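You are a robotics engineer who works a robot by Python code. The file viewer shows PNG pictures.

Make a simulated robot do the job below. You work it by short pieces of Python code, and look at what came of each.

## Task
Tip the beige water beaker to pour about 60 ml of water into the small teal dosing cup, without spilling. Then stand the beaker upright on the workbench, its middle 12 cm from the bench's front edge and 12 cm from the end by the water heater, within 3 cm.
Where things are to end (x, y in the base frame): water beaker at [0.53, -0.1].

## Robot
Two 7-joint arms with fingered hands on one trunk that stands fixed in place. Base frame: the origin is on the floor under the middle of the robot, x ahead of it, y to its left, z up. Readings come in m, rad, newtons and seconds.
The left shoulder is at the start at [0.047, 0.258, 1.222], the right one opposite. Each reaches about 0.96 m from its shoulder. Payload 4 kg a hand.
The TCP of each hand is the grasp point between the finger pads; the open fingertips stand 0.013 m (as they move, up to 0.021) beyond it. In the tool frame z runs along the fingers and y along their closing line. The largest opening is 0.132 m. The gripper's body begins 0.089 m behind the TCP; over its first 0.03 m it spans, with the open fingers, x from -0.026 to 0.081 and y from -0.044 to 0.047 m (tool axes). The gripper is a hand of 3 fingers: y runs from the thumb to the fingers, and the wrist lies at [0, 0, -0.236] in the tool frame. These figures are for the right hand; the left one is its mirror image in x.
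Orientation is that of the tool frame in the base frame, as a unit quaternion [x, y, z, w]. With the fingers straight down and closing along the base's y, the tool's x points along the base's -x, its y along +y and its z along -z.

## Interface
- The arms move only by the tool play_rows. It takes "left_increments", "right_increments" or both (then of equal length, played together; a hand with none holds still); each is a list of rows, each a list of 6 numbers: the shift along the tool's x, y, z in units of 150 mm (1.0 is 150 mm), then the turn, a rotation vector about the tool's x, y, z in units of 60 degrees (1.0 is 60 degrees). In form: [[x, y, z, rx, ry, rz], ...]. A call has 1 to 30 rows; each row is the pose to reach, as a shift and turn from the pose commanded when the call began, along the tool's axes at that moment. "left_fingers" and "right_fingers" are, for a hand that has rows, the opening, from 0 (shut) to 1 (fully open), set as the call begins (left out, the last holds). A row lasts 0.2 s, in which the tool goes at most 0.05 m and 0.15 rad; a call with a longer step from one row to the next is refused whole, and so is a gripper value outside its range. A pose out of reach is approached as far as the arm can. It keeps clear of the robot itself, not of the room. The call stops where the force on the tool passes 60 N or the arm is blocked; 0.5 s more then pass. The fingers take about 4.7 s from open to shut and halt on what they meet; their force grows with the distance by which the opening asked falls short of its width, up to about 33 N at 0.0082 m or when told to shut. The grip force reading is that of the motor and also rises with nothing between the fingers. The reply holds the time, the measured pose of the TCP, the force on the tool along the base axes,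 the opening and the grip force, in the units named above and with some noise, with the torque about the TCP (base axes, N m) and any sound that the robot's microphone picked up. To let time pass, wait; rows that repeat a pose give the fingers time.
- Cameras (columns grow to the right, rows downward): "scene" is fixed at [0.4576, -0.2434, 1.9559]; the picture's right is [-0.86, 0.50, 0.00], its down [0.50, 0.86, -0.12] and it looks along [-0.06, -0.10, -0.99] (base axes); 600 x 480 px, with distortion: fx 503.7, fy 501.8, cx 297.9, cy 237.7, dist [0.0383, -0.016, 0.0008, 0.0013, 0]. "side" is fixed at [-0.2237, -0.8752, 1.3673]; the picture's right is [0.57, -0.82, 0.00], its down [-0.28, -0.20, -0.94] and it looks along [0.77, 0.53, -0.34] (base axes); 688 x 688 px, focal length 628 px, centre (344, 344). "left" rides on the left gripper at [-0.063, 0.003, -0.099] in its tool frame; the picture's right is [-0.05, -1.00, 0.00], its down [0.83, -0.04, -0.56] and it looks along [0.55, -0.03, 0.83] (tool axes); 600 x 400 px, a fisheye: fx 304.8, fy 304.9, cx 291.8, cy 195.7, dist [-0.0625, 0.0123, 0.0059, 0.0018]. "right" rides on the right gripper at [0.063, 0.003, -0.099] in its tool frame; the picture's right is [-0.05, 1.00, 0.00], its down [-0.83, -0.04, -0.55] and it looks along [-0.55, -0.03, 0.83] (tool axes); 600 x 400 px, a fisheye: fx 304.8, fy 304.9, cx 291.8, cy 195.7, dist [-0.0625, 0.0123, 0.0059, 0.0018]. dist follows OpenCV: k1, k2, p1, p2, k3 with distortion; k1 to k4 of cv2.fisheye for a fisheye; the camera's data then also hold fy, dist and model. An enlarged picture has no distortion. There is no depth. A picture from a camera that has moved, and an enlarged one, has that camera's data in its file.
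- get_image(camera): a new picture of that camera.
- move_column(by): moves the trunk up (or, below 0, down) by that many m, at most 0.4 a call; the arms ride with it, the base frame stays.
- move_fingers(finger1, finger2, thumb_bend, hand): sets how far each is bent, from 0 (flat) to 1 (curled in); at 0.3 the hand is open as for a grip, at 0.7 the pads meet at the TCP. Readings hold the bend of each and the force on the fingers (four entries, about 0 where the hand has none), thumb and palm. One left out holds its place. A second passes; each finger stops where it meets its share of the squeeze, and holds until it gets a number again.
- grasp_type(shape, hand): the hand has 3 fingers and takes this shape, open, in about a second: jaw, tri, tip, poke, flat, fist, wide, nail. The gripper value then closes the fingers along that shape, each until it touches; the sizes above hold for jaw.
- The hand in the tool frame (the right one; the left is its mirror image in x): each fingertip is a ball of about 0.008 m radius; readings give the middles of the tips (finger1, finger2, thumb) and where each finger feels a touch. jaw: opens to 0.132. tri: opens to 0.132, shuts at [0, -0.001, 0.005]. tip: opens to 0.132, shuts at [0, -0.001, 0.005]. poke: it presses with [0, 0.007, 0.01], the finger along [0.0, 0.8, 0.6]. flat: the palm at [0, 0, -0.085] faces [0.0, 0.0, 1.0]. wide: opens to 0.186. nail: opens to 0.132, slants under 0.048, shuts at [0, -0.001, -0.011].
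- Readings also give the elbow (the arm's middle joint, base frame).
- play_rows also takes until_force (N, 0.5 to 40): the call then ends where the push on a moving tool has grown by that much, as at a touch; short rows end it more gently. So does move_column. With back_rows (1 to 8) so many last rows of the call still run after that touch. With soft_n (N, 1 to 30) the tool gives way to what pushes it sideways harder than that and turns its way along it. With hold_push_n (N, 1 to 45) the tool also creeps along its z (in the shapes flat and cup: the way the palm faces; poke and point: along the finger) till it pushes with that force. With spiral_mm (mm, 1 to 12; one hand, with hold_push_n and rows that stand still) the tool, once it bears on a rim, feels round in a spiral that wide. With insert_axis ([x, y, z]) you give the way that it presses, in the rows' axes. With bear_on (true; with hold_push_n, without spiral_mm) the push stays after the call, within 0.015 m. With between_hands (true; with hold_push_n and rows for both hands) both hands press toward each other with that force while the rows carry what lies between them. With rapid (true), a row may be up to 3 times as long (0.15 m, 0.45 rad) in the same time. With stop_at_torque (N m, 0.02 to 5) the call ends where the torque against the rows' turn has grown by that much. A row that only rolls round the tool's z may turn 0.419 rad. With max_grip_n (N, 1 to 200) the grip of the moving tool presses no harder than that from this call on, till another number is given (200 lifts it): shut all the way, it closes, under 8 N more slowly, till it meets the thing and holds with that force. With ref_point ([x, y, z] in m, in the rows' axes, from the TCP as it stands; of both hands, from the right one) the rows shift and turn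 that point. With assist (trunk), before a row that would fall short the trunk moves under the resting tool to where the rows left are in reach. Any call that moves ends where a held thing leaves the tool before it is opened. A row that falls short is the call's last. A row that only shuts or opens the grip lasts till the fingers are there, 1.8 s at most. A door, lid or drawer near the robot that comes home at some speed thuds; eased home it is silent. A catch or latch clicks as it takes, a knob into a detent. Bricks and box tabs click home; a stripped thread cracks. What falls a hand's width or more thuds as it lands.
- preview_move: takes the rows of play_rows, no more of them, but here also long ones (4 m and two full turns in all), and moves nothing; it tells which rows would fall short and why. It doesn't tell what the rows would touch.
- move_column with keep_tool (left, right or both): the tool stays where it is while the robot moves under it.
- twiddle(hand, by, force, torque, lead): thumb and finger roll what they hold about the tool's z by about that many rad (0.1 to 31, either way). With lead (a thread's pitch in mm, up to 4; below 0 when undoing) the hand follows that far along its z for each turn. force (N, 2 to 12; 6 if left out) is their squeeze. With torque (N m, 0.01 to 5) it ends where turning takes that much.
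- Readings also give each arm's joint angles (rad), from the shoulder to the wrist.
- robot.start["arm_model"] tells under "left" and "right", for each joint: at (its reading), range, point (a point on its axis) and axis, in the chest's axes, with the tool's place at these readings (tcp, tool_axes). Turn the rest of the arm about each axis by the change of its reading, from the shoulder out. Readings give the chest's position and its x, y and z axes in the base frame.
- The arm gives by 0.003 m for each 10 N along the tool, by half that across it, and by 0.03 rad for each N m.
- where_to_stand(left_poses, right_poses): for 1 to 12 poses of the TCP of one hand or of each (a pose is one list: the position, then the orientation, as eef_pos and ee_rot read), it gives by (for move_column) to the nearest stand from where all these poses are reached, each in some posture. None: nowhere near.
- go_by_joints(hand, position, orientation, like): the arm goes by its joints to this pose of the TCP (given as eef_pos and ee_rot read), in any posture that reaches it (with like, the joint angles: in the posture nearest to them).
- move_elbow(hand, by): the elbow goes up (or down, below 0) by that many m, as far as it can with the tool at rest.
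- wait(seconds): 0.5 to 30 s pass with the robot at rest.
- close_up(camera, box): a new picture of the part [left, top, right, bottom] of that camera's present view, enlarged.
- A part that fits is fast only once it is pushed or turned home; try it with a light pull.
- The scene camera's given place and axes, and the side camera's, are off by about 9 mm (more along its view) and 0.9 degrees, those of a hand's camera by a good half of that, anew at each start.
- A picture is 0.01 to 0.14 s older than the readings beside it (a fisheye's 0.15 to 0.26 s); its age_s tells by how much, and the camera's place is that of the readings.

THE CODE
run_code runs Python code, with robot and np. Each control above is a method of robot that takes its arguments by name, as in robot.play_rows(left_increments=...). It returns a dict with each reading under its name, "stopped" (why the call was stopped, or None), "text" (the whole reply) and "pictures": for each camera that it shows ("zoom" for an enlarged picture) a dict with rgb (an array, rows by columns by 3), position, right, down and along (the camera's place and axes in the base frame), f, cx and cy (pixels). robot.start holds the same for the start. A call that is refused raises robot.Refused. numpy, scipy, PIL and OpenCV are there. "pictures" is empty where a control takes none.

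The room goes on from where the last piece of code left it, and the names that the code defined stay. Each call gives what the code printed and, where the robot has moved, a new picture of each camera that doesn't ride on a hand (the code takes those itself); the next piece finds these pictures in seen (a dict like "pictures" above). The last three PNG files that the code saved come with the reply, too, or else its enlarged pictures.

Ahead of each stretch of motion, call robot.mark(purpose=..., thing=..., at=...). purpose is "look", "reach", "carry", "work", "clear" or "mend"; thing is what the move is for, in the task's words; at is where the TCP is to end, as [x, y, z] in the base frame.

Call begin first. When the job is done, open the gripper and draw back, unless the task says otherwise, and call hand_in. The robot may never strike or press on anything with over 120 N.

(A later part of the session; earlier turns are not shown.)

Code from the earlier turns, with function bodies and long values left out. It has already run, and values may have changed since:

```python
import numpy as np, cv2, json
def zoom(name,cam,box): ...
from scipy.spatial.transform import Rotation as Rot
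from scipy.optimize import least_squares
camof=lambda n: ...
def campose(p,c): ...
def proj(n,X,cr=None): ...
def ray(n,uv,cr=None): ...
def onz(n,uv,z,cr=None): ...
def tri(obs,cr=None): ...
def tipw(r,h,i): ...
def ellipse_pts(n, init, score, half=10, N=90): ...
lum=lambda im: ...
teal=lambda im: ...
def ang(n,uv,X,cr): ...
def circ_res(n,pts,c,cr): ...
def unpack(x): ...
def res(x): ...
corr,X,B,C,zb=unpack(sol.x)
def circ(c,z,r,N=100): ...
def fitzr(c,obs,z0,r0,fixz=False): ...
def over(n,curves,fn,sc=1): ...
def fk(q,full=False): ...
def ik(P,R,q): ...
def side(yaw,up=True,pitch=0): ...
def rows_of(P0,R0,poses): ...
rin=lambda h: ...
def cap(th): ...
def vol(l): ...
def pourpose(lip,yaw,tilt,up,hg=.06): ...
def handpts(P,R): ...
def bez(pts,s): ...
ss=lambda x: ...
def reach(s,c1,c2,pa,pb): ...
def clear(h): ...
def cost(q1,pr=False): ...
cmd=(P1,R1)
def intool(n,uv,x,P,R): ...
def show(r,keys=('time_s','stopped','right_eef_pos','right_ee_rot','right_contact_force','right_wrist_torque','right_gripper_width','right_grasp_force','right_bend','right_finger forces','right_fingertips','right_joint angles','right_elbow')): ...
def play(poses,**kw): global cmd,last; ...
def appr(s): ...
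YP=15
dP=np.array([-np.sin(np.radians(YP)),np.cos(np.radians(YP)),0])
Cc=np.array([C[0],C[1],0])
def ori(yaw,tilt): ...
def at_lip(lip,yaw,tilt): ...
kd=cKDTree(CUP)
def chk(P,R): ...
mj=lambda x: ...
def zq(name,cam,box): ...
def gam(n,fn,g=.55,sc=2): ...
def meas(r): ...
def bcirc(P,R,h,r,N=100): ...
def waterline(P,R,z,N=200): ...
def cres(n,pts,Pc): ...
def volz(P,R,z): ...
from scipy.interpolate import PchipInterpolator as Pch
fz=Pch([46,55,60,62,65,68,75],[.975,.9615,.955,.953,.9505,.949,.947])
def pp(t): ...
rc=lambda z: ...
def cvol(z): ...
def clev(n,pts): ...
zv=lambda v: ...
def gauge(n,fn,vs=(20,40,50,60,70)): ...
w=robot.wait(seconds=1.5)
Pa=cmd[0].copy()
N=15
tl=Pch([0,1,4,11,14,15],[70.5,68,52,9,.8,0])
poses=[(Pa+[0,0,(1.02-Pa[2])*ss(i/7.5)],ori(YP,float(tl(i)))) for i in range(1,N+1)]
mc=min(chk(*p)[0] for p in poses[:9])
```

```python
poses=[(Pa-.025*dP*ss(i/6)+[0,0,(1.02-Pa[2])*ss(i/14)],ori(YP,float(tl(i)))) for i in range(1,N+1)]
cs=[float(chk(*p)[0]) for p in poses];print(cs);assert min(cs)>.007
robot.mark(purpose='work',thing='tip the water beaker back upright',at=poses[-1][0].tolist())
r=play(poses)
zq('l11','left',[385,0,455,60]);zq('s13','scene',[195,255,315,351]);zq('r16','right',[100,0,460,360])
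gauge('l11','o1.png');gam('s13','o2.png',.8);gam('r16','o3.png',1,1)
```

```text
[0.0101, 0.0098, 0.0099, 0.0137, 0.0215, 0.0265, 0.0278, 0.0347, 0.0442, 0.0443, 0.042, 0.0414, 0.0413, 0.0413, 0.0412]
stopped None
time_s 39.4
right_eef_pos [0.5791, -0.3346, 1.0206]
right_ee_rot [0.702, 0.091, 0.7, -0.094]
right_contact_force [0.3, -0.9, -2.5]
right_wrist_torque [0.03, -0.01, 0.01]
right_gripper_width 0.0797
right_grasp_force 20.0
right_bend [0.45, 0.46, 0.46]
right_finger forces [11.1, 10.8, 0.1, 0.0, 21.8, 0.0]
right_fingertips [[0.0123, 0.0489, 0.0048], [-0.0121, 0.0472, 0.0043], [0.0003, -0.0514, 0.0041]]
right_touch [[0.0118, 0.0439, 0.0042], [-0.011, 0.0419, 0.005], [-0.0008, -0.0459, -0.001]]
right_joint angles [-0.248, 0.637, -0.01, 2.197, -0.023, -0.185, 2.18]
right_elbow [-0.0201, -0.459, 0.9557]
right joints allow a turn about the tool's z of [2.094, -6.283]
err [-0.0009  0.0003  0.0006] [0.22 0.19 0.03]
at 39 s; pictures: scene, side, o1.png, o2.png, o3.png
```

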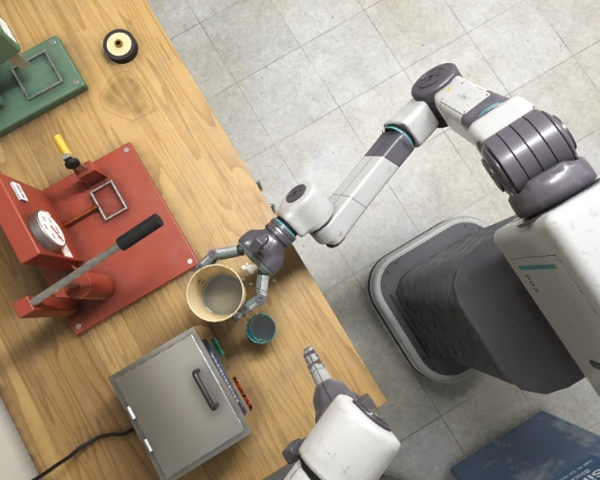

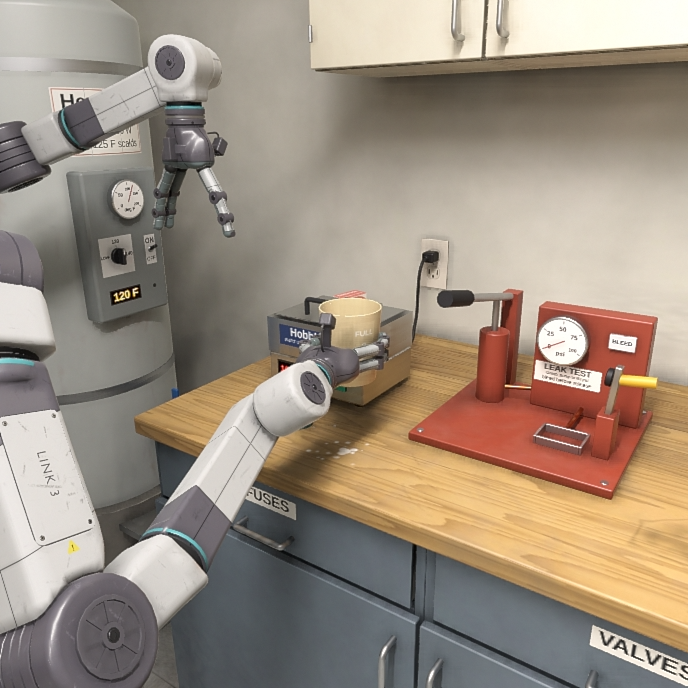

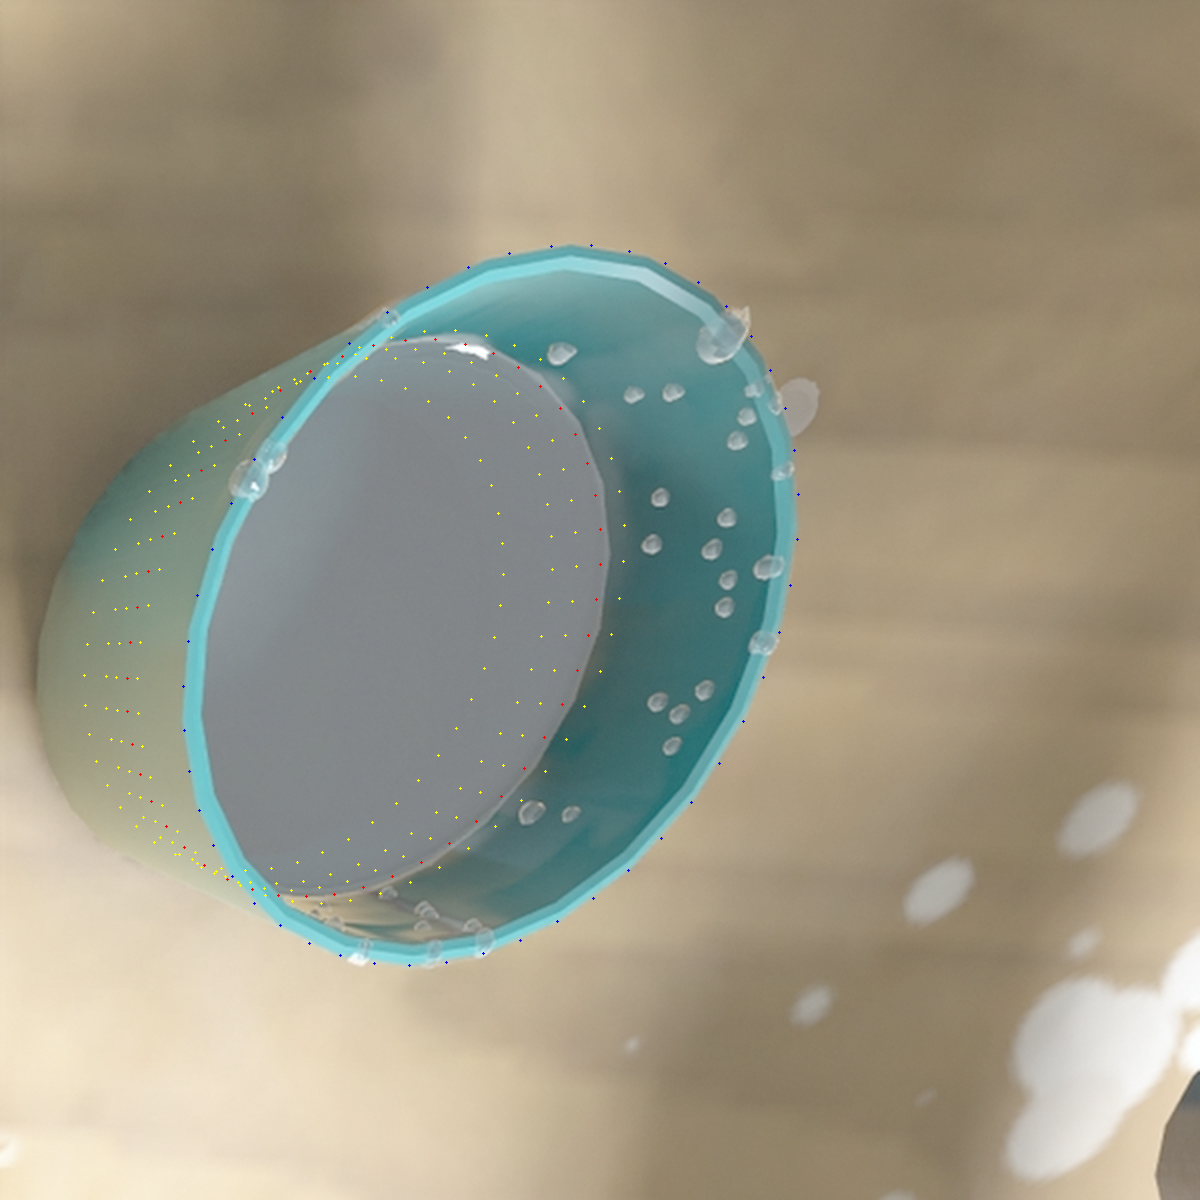

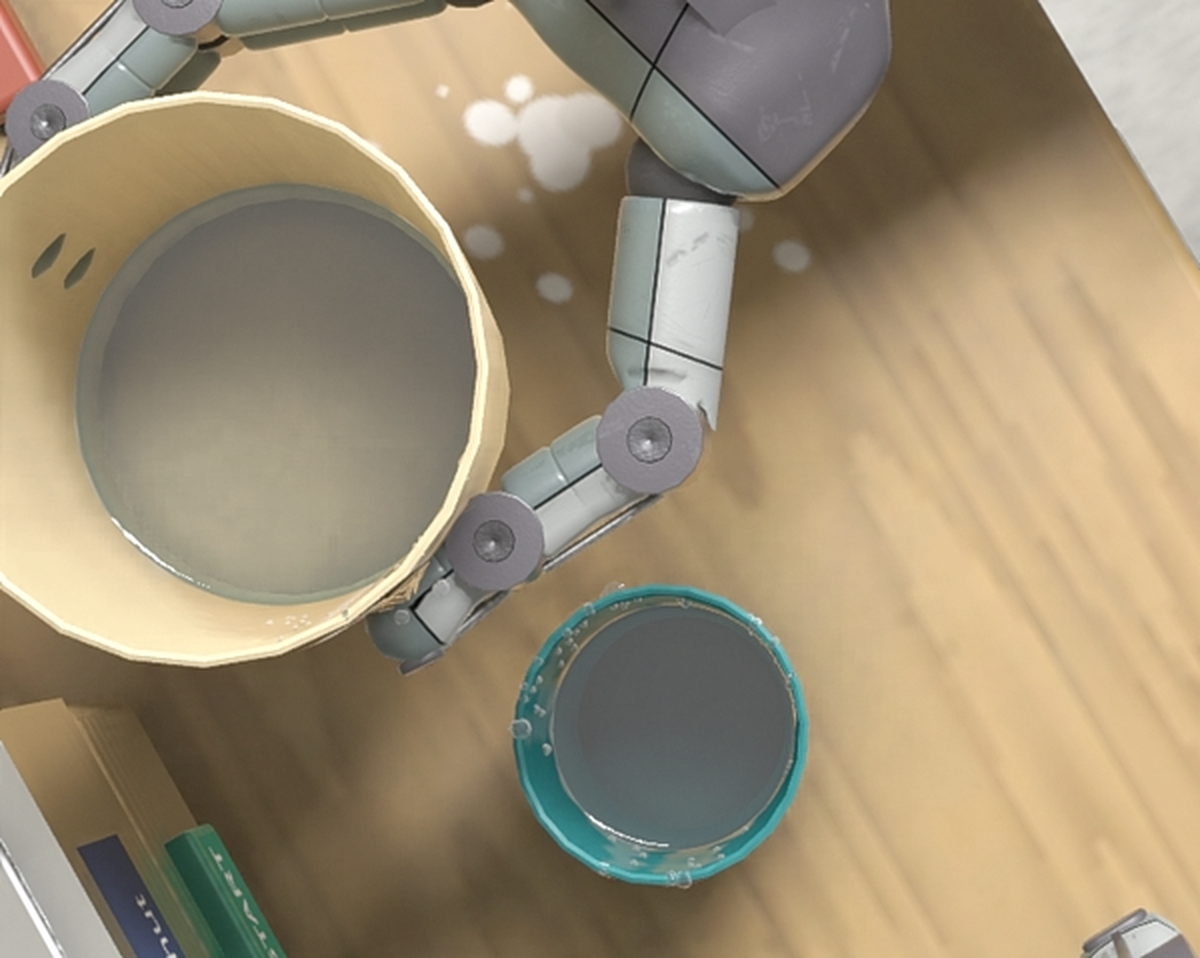

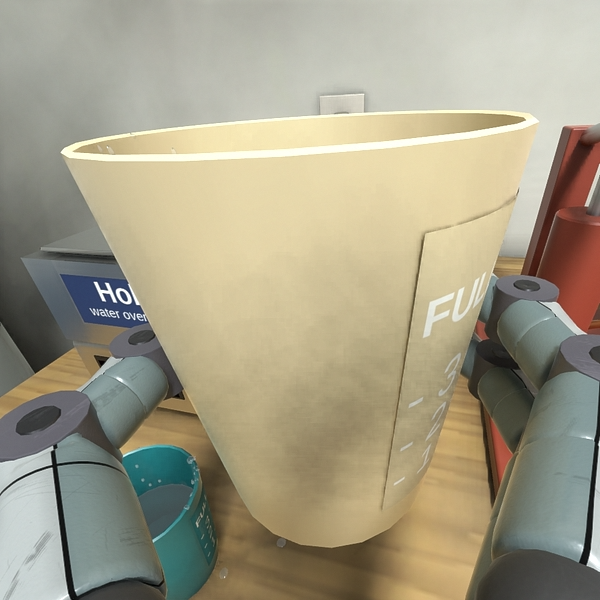

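```python
print('cup',clev('l11',np.array([(520,360),(572,408),(604,490),(609,555),(598,630),(572,700),(535,765),(485,820),(430,862),(360,892)])/2))
YF=27;Rf=ori(YF,0);Pf=np.array([.528,-.098,.92])+Rf.apply([0,0,.005]);Pa=cmd[0].copy();N=26
poses=[]
for i in range(1,N+1):
    u=i/N;P=bez([Pa,Pa+[-.045,.08,0],Pf+[0,-.06,0],Pf],ss(u/.8));P[2]=Pa[2]+(Pf[2]+.007-Pa[2])*ss((u-.5)/.5)
    poses.append((P,ori(YP+(YF-YP)*ss(u/.7),0)))
FG=np.array([[x,y,z] for x in(-.026,.026) for y,z in((.06,.004),(.068,-.015),(.075,-.046))])
cs=[min(float(chk(*p)[0]),round(float(kd.query(p[0]+p[1].apply(FG))[0].min()),4)) for p in poses];print(cs)
down=[(Pf+[0,0,.007-.002*i],Rf) for i in range(1,7)]
out=[(Pf-Rf.apply([0,0,.13])+[0,0,.03],Rf)]
pv=robot.preview_move(right_increments=rows_of(cmd[0],cmd[1],poses+down[-1:]+out))['text'];print(pv)
assert 'every row' in pv and min(cs)>.02
robot.mark(purpose='carry',thing='water beaker',at=Pf.tolist())
r=play(poses)
if r['stopped'] is None: r=play(down,until_force=3)
zq('r17','right',[100,0,460,360]);zq('d8','side',[150,320,330,500]);gam('r17','o1.png',1,1);gam('d8','o2.png',1,1)
```

```text
cup (np.float64(0.8976), np.float64(63.6), array([-0.3, -0.9, -0.1, -0. ,  0.1,  0.5, -0. ,  0.6,  0.4,  0.2]))
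[0.0401, 0.0371, 0.0333, 0.031, 0.031, 0.031, 0.031, 0.031, 0.031, 0.031, 0.031, 0.031, 0.0322, 0.0379, 0.0449, 0.0521, 0.0478, 0.0425, 0.0383, 0.0353, 0.0336, 0.0341, 0.0346, 0.0348, 0.0354, 0.0358]
every row is in reach
right fingertips at the last pose, as now bent (base frame): [[0.443, -0.196, 0.962], [0.442, -0.194, 0.938], [0.397, -0.107, 0.95]]
stopped None
time_s 44.8
right_eef_pos [0.5331, -0.0966, 0.9274]
right_ee_rot [0.689, 0.164, 0.686, -0.166]
right_contact_force [-0.1, -0.5, -1.8]
right_wrist_torque [0.01, -0.02, 0.0]
right_gripper_width 0.0797
right_grasp_force 20.3
right_bend [0.45, 0.46, 0.46]
right_finger forces [11.3, 11.0, 0.0, 0.0, 21.8, 0.0]
right_fingertips [[0.0123, 0.0489, 0.0048], [-0.0121, 0.0472, 0.0043], [0.0003, -0.0514, 0.0041]]
right_touch [[0.0119, 0.0442, 0.0042], [-0.0115, 0.0425, 0.0051], [-0.0005, -0.0457, -0.0009]]
right_joint angles [-0.222, 0.255, -0.447, 2.075, -0.351, -0.103, 1.997]
right_elbow [-0.0325, -0.3289, 0.9014]
right joints allow a turn about the tool's z of [2.269, -6.109]
err [ 0.0006 -0.0009  0.0004] [ 0.1   0.27 -0.01]
stopped stopped in row 6 (right hand): the force on the tool changed by as much as was asked; the commanded pose now lies on the row's line, as far along as the tool got
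time_s 46.6
right_eef_pos [0.5326, -0.0947, 0.9195]
right_ee_rot [0.689, 0.164, 0.686, -0.166]
right_contact_force [0.6, 0.1, -0.6]
right_wrist_torque [0.03, 0.03, -0.02]
right_gripper_width 0.0795
right_grasp_force 20.2
right_bend [0.45, 0.46, 0.46]
right_finger forces [11.4, 10.9, 0.0, 0.0, 21.9, 0.0]
right_fingertips [[0.0123, 0.0489, 0.0048], [-0.0121, 0.0472, 0.0043], [0.0003, -0.0514, 0.0041]]
right_touch [[0.0126, 0.0433, 0.0043], [-0.0119, 0.0419, 0.0053], [0.0006, -0.0459, -0.0013]]
right_joint angles [-0.225, 0.244, -0.445, 2.056, -0.349, -0.086, 1.984]
right_elbow [-0.0346, -0.3261, 0.9012]
right joints allow a turn about the tool's z of [2.269, -5.934]
stopped in row 6 (right hand) the force on the tool changed by as much as was asked; the commanded pose now lies on the row's line, as far along as the tool got
err [0.0001 0.001  0.0045] [ 0.1   0.27 -0.01]
at 47 s; pictures: scene, side, o1.png, o2.png
```

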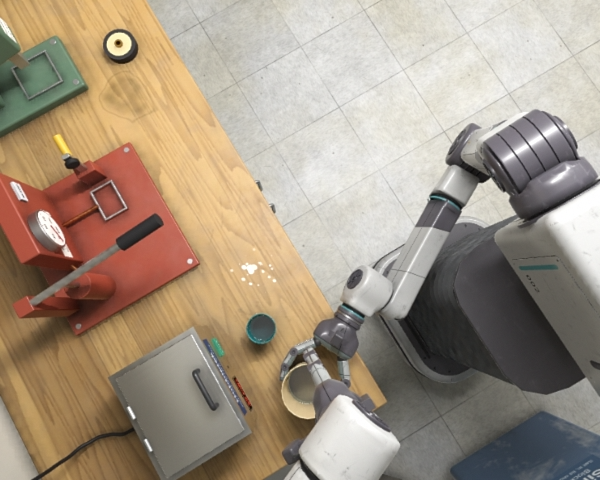

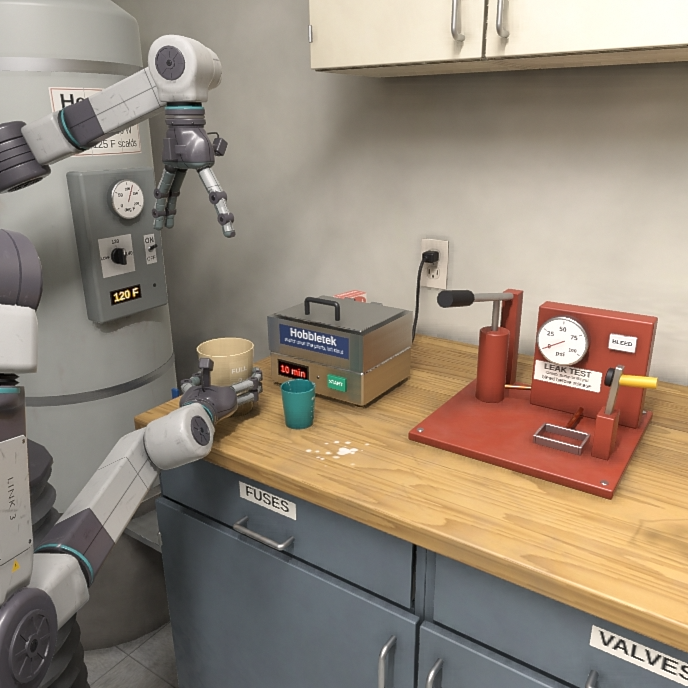

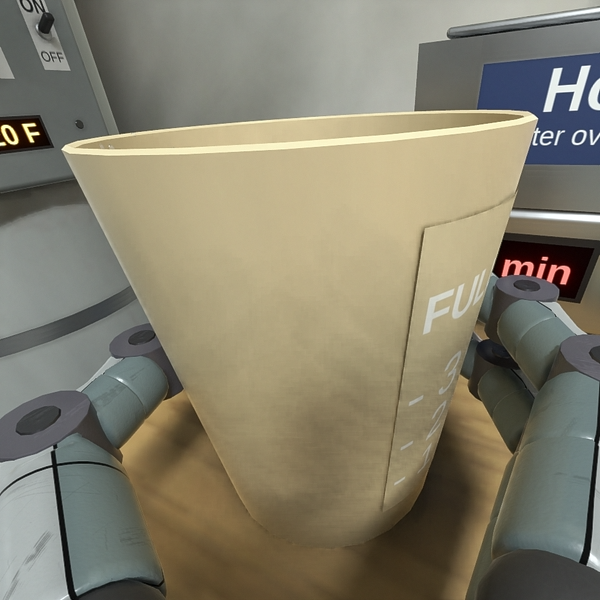

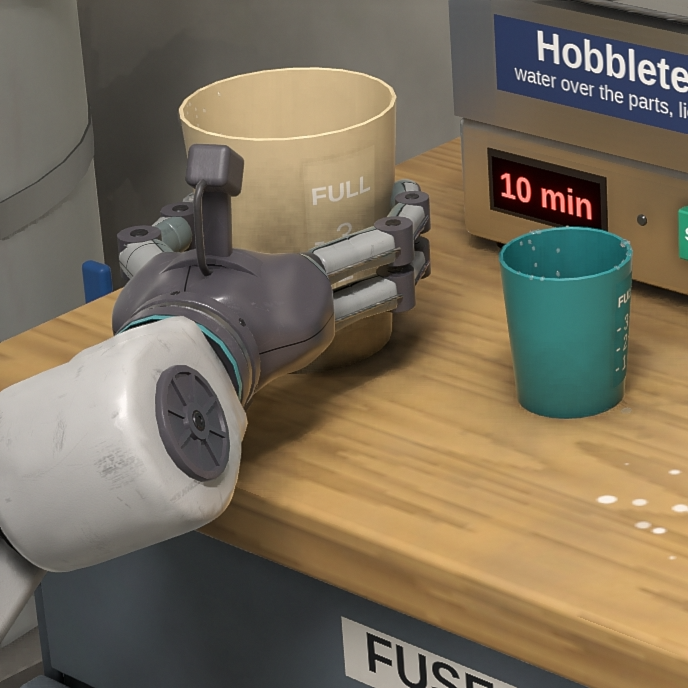

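```python
zq('l12','left',[235,0,365,75]);gam('l12','o1.png',.9)
Pm,Rm=np.array([0.5791,-0.3346,1.0206]),Rot.from_quat([0.702,0.091,0.7,-0.094])
rimp=ellipse_pts('s13',np.array([(200,95),(400,170),(485,370),(420,555),(205,663),(30,605),(30,160)])/2,lum,half=5)
rimp=rimp[rimp[:,0]>10]
s=least_squares(lambda x:circ_res('s13',rimp,[x[0],x[1],1.0803,x[2]],corr),[.574,-.336,.0487],x_scale=.001,loss='soft_l1');print(s.x)
wp=np.array([(76,400),(95,300),(160,218),(285,183),(380,205),(105,510),(180,577),(280,604)])/2
s2=least_squares(lambda z:circ_res('s13',wp,[s.x[0],s.x[1],z[0],rin(z[0]-.9603)-.0006],corr),[.985],x_scale=.001);print(s2.x-.9603,vol(s2.x[0]-.9603),s2.fun.round(1))
s3=least_squares(lambda z:circ_res('sb',np.array([(233,275),(245,228),(275,193),(335,172),(385,186),(405,202)],float),[B[0],B[1],z[0],rin(z[0]-.86)-.0006],corr),[.9],x_scale=.001);print(s3.x-.86,vol(s3.x[0]-.86))
```

```text
[ 0.57325154 -0.33572214  0.04876668]
[0.03020547] 133.42792389810887 [ 0.8  0.5  0.2  4.6  4.5 -2.7 -2.2 -3. ]
[0.03701213] 170.1937882845995
at 47 s; pictures: o1.png
```

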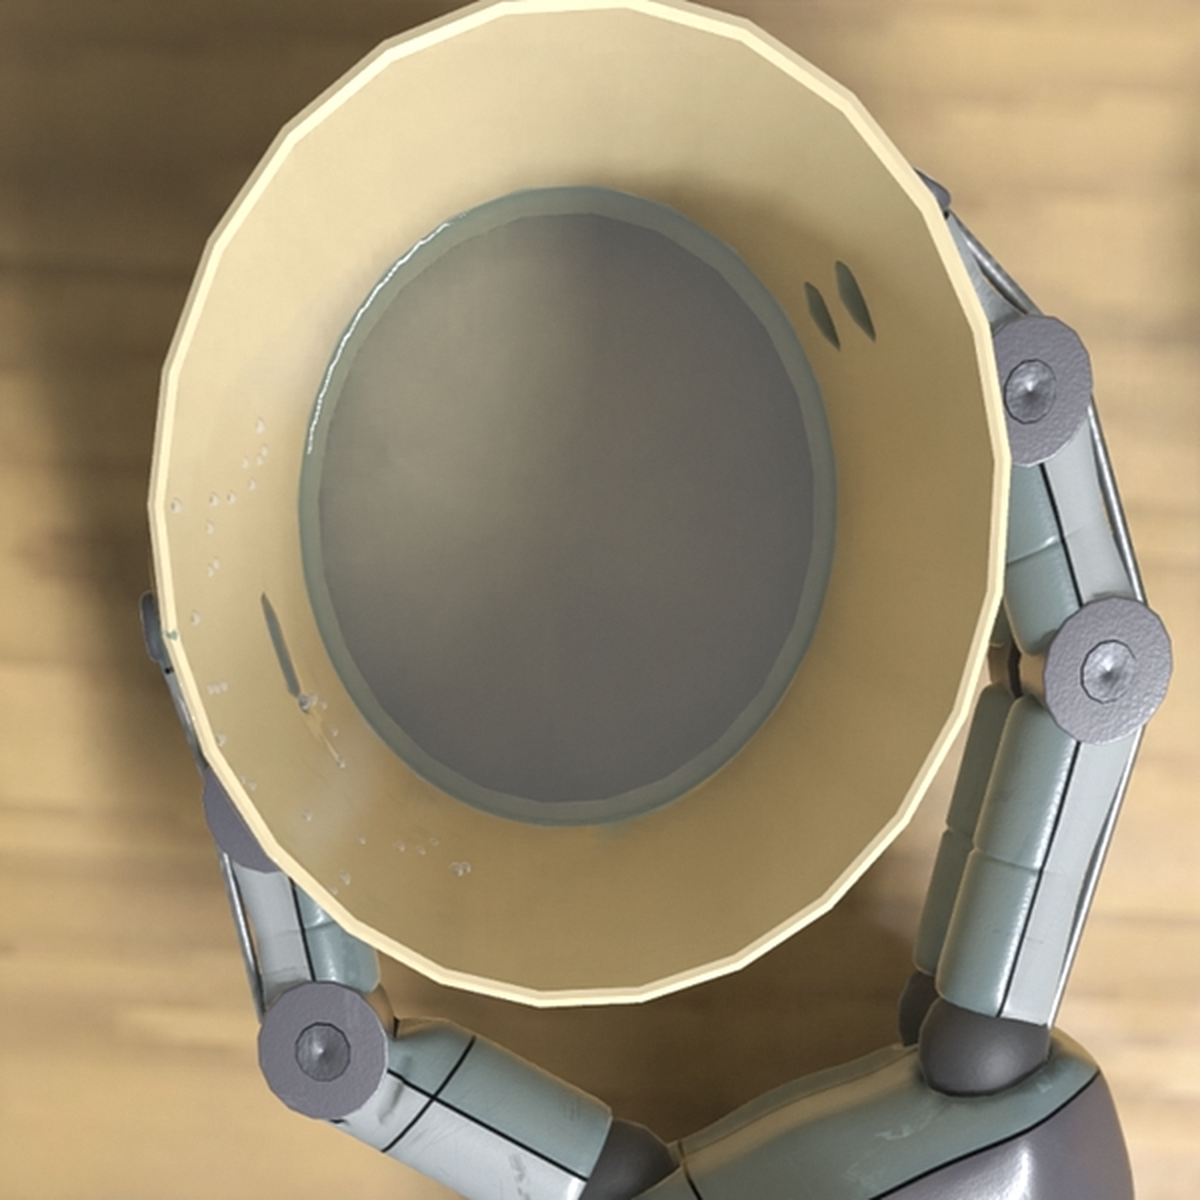

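```python
rimp=ellipse_pts('l12',np.array([(155,500),(290,132),(625,3),(945,210),(1003,460),(830,905),(545,998),(268,852)])/2,lum,half=5)
s=least_squares(lambda x:circ_res('l12',rimp,[x[0],x[1],.98,x[2]],corr),[.528,-.097,.0487],x_scale=.001,loss='soft_l1');print('rim',s.x)
wp2=np.array([(299,510),(325,355),(420,235),(570,186),(710,228),(805,350),(837,510),(805,665),(715,780),(570,826),(430,787),(335,675)])/2
s2=least_squares(lambda x:circ_res('l12',wp2,[x[1],x[2],x[0],rin(x[0]-.86)-.0006],corr),[.885,.528,-.097],x_scale=.001);print('left',s2.x,vol(s2.x[0]-.86),s2.fun.round(1))
s2=least_squares(lambda x:circ_res('s13',wp,[x[1],x[2],x[0],rin(x[0]-.9603)-.0006],corr),[.985,.573,-.336],x_scale=.001);print('scene',s2.x,vol(s2.x[0]-.9603),s2.fun.round(1))
print('tilt model: capacity at 67/70.5',cap(np.radians(67)),cap(np.radians(70.5)))
```

```text
rim [ 0.52786868 -0.09662546  0.04861052]
left [ 0.88874135  0.52778992 -0.09610158] 125.63490679399169 [ 1.5 -1.9 -0.9  1.3 -0.6  0.7  1.  -1.2 -1.8  1.6 -0.1  0.3]
scene [ 0.98804091  0.5746344  -0.33525333] 120.33321205873436 [ 1.7 -0.2 -2.   0.8  0.4 -0.5  0.5 -0.7]
tilt model: capacity at 67/70.5 130.10408585680634 95.61052105008237
at 47 s; pictures: none, as the robot has not moved
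```

```python
cmd=(np.array([Pf[0],Pf[1],.9195]),Rf);Pa=cmd[0].copy()
poses=[(Pa.copy(),Rf)]*6+[(Pa-Rf.apply([0,0,.15*ss(i/12)])+[0,0,.06*ss((i-2)/10)],Rf) for i in range(1,13)]
pv=robot.preview_move(right_increments=rows_of(cmd[0],cmd[1],poses))['text'];print(pv);assert 'every row' in pv
robot.mark(purpose='clear',thing='water beaker',at=poses[-1][0].tolist())
r=play(poses,right_fingers=1.0)
zq('d9','side',[170,300,390,520]);zq('l13','left',[385,0,455,60]);zq('s14','scene',[205,270,405,430]);zq('l14','left',[235,0,365,75])
over('d9',[(circ([.53,-.1],.98,.0487),'red'),(circ(C,C[2],C[3]),'red')],'o1.png',2);gauge('l13','o2.png');over('s14',[(circ([.53,-.1],.98,.0487),'red')],'o3.png',2)
rimp=ellipse_pts('l14',np.array([(155,500),(290,132),(625,3),(945,210),(1003,460),(830,905),(545,998),(268,852)])/2,lum,half=12)
s=least_squares(lambda x:circ_res('l14',rimp,[x[0],x[1],.98,x[2]],corr),[.528,-.097,.0487],x_scale=.001,loss='soft_l1');print('rim',s.x,s.fun.std())
```

```text
every row is in reach
right fingertips at the last pose, as now bent (base frame): [[0.426, -0.205, 0.991], [0.425, -0.203, 0.967], [0.379, -0.117, 0.979]]
stopped None
time_s 52.0
right_eef_pos [0.3974, -0.1626, 0.9785]
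right_ee_rot [0.689, 0.165, 0.686, -0.167]
right_contact_force [-0.1, -0.5, -0.6]
right_wrist_torque [-0.04, 0.04, -0.01]
right_gripper_width 0.1309
right_grasp_force 0.0
right_bend [0.3, 0.3, 0.31]
right_finger forces [0.1, 0.1, 0.0, 0.0, 0.0, 0.0]
right_fingertips [[0.0114, 0.074, 0.0052], [-0.0116, 0.0733, 0.0047], [0.0005, -0.0758, 0.0035]]
right_joint angles [-0.754, 0.391, -0.262, 2.482, -0.346, 0.016, 1.962]
right_elbow [-0.1757, -0.3782, 0.9937]
right joints allow a turn about the tool's z of [1.222, -5.411]
err [-0.0014  0.0012 -0.001 ] [0.1  0.27 0.15]
rim [ 0.5273406  -0.09649853  0.04876551] 0.6689009247924657
at 52 s; pictures: scene, side, o1.png, o2.png, o3.png
```

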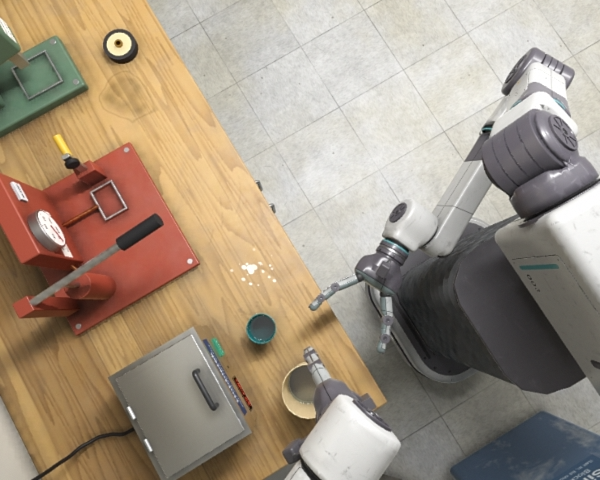

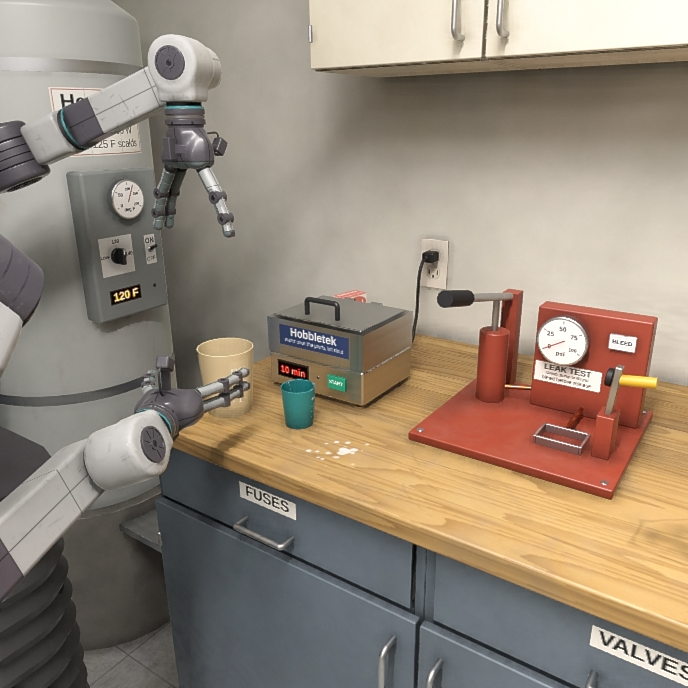

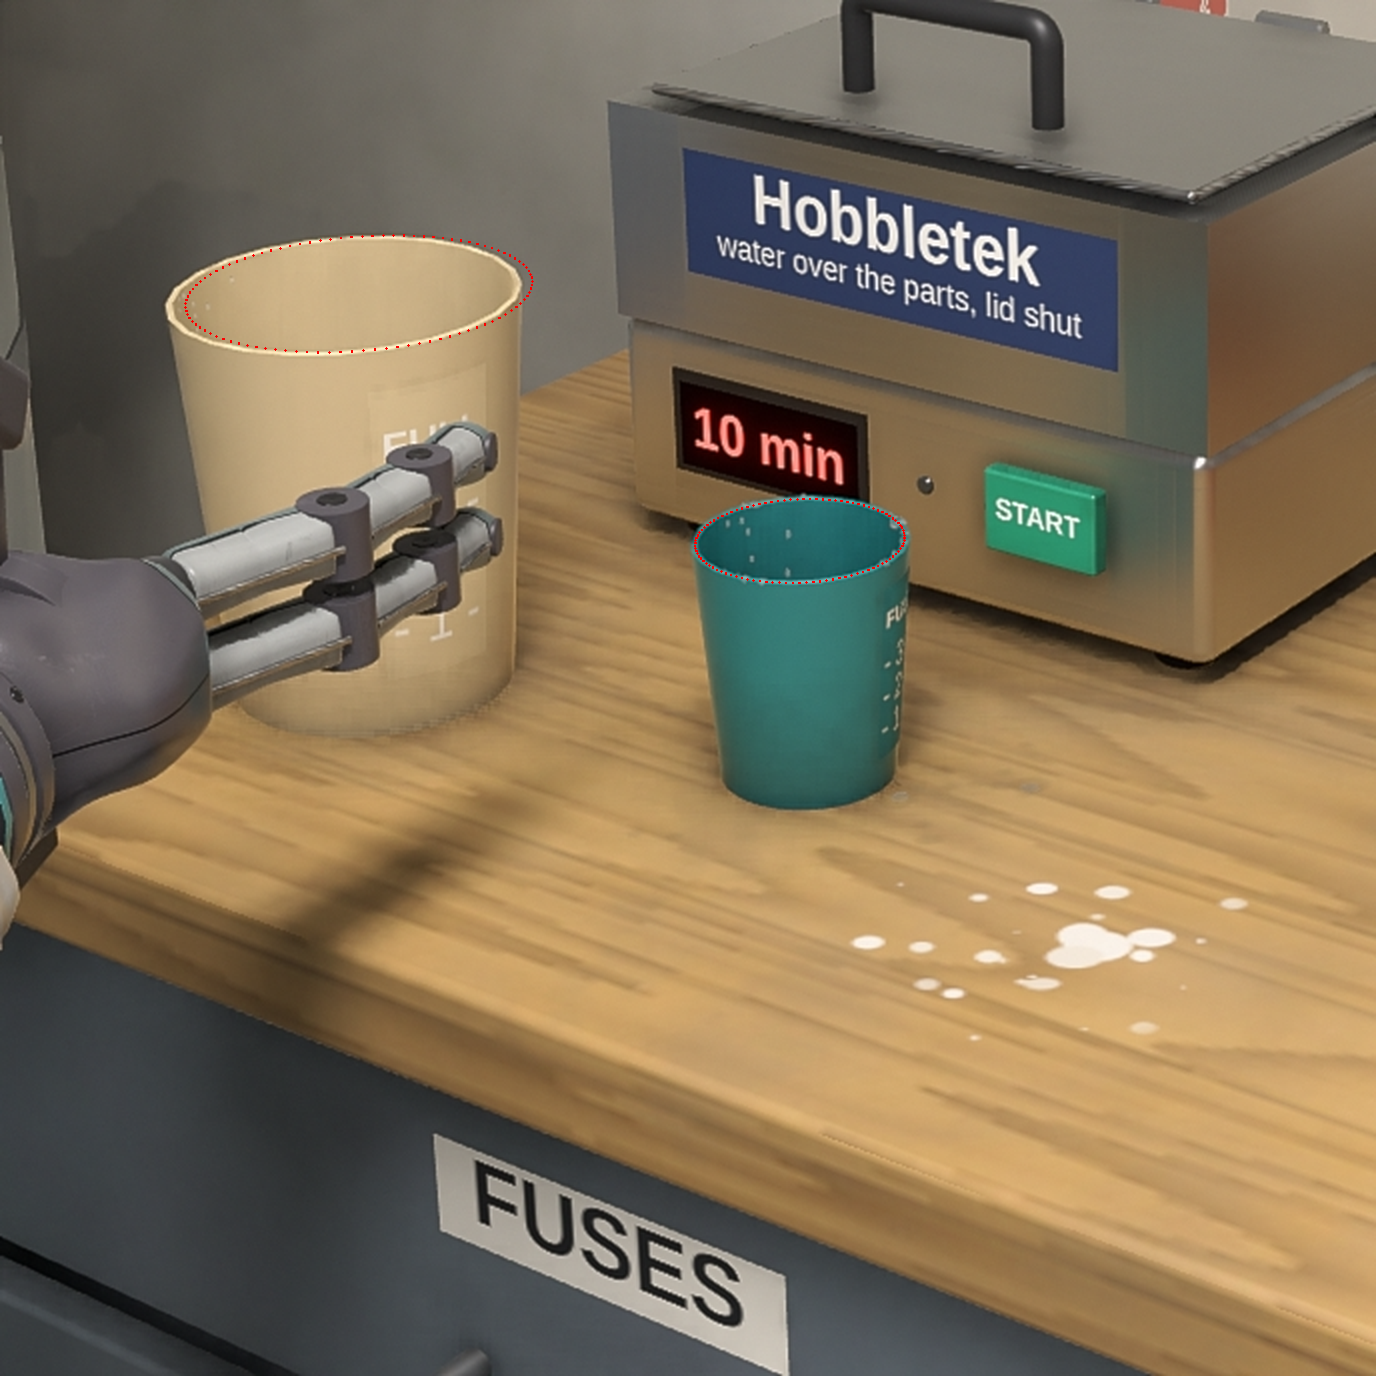

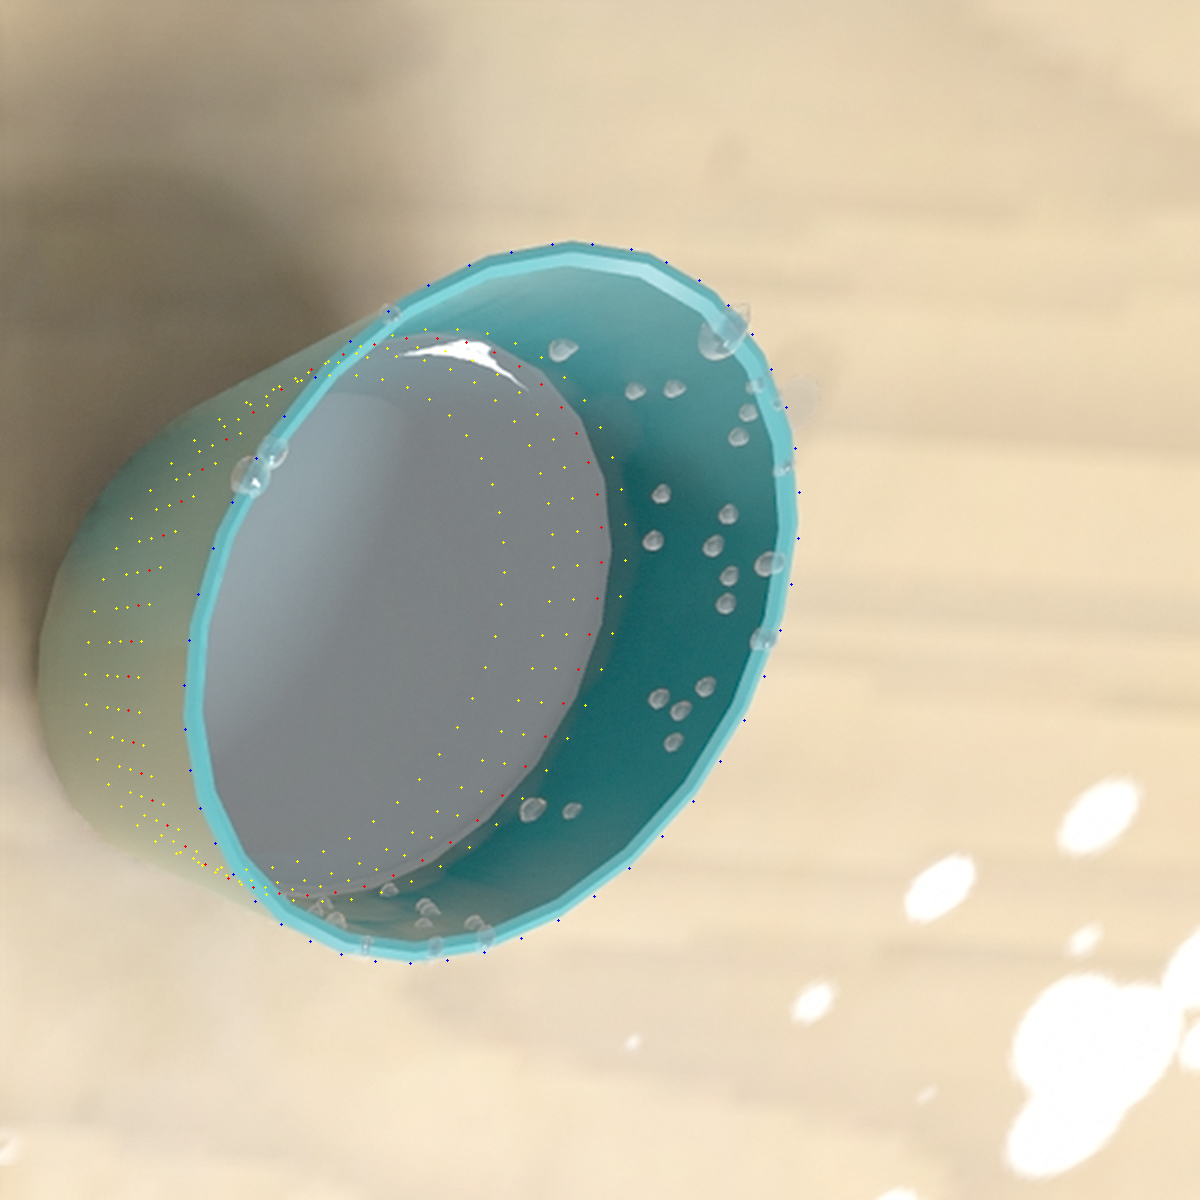

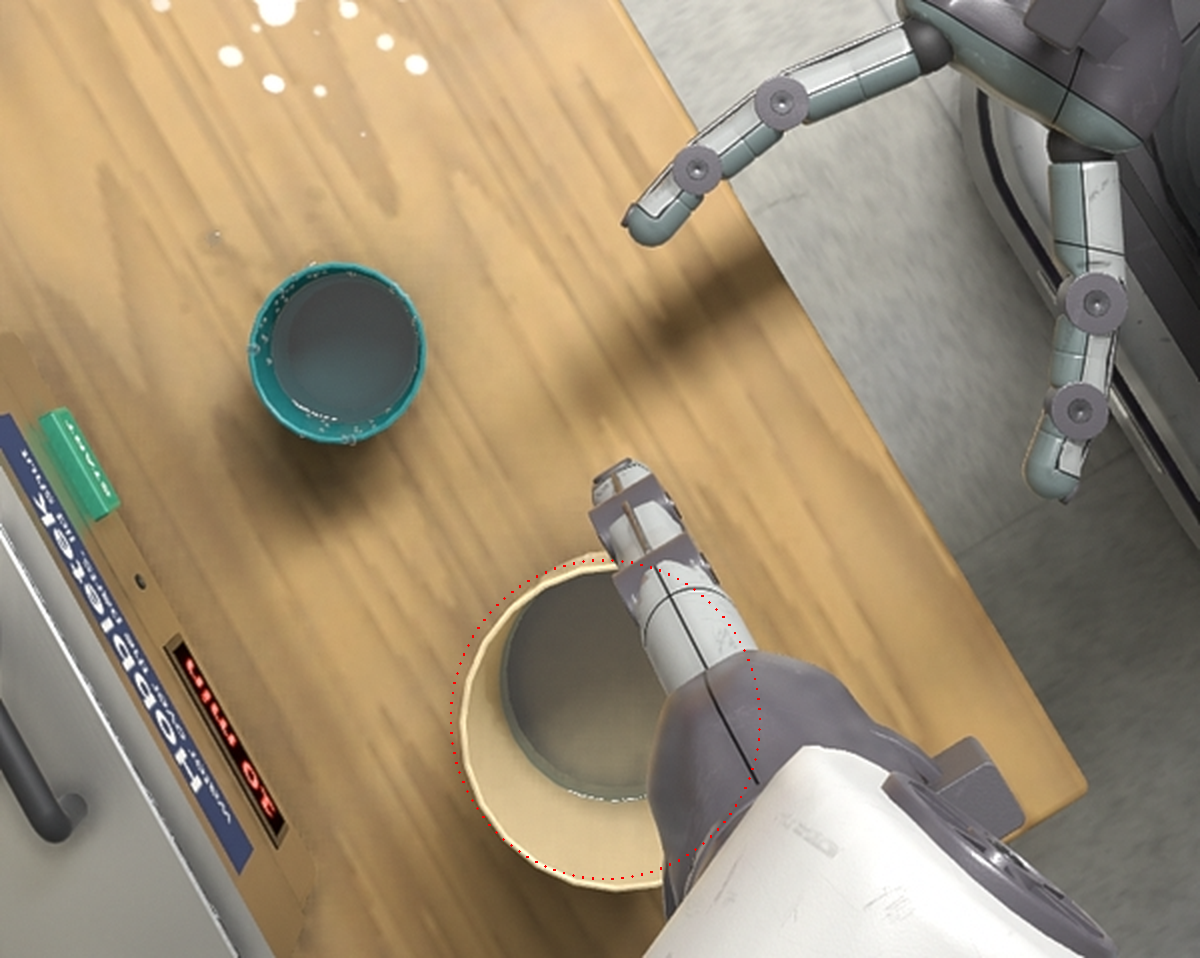

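Request:
hand_in()

```text
Handed in.
```

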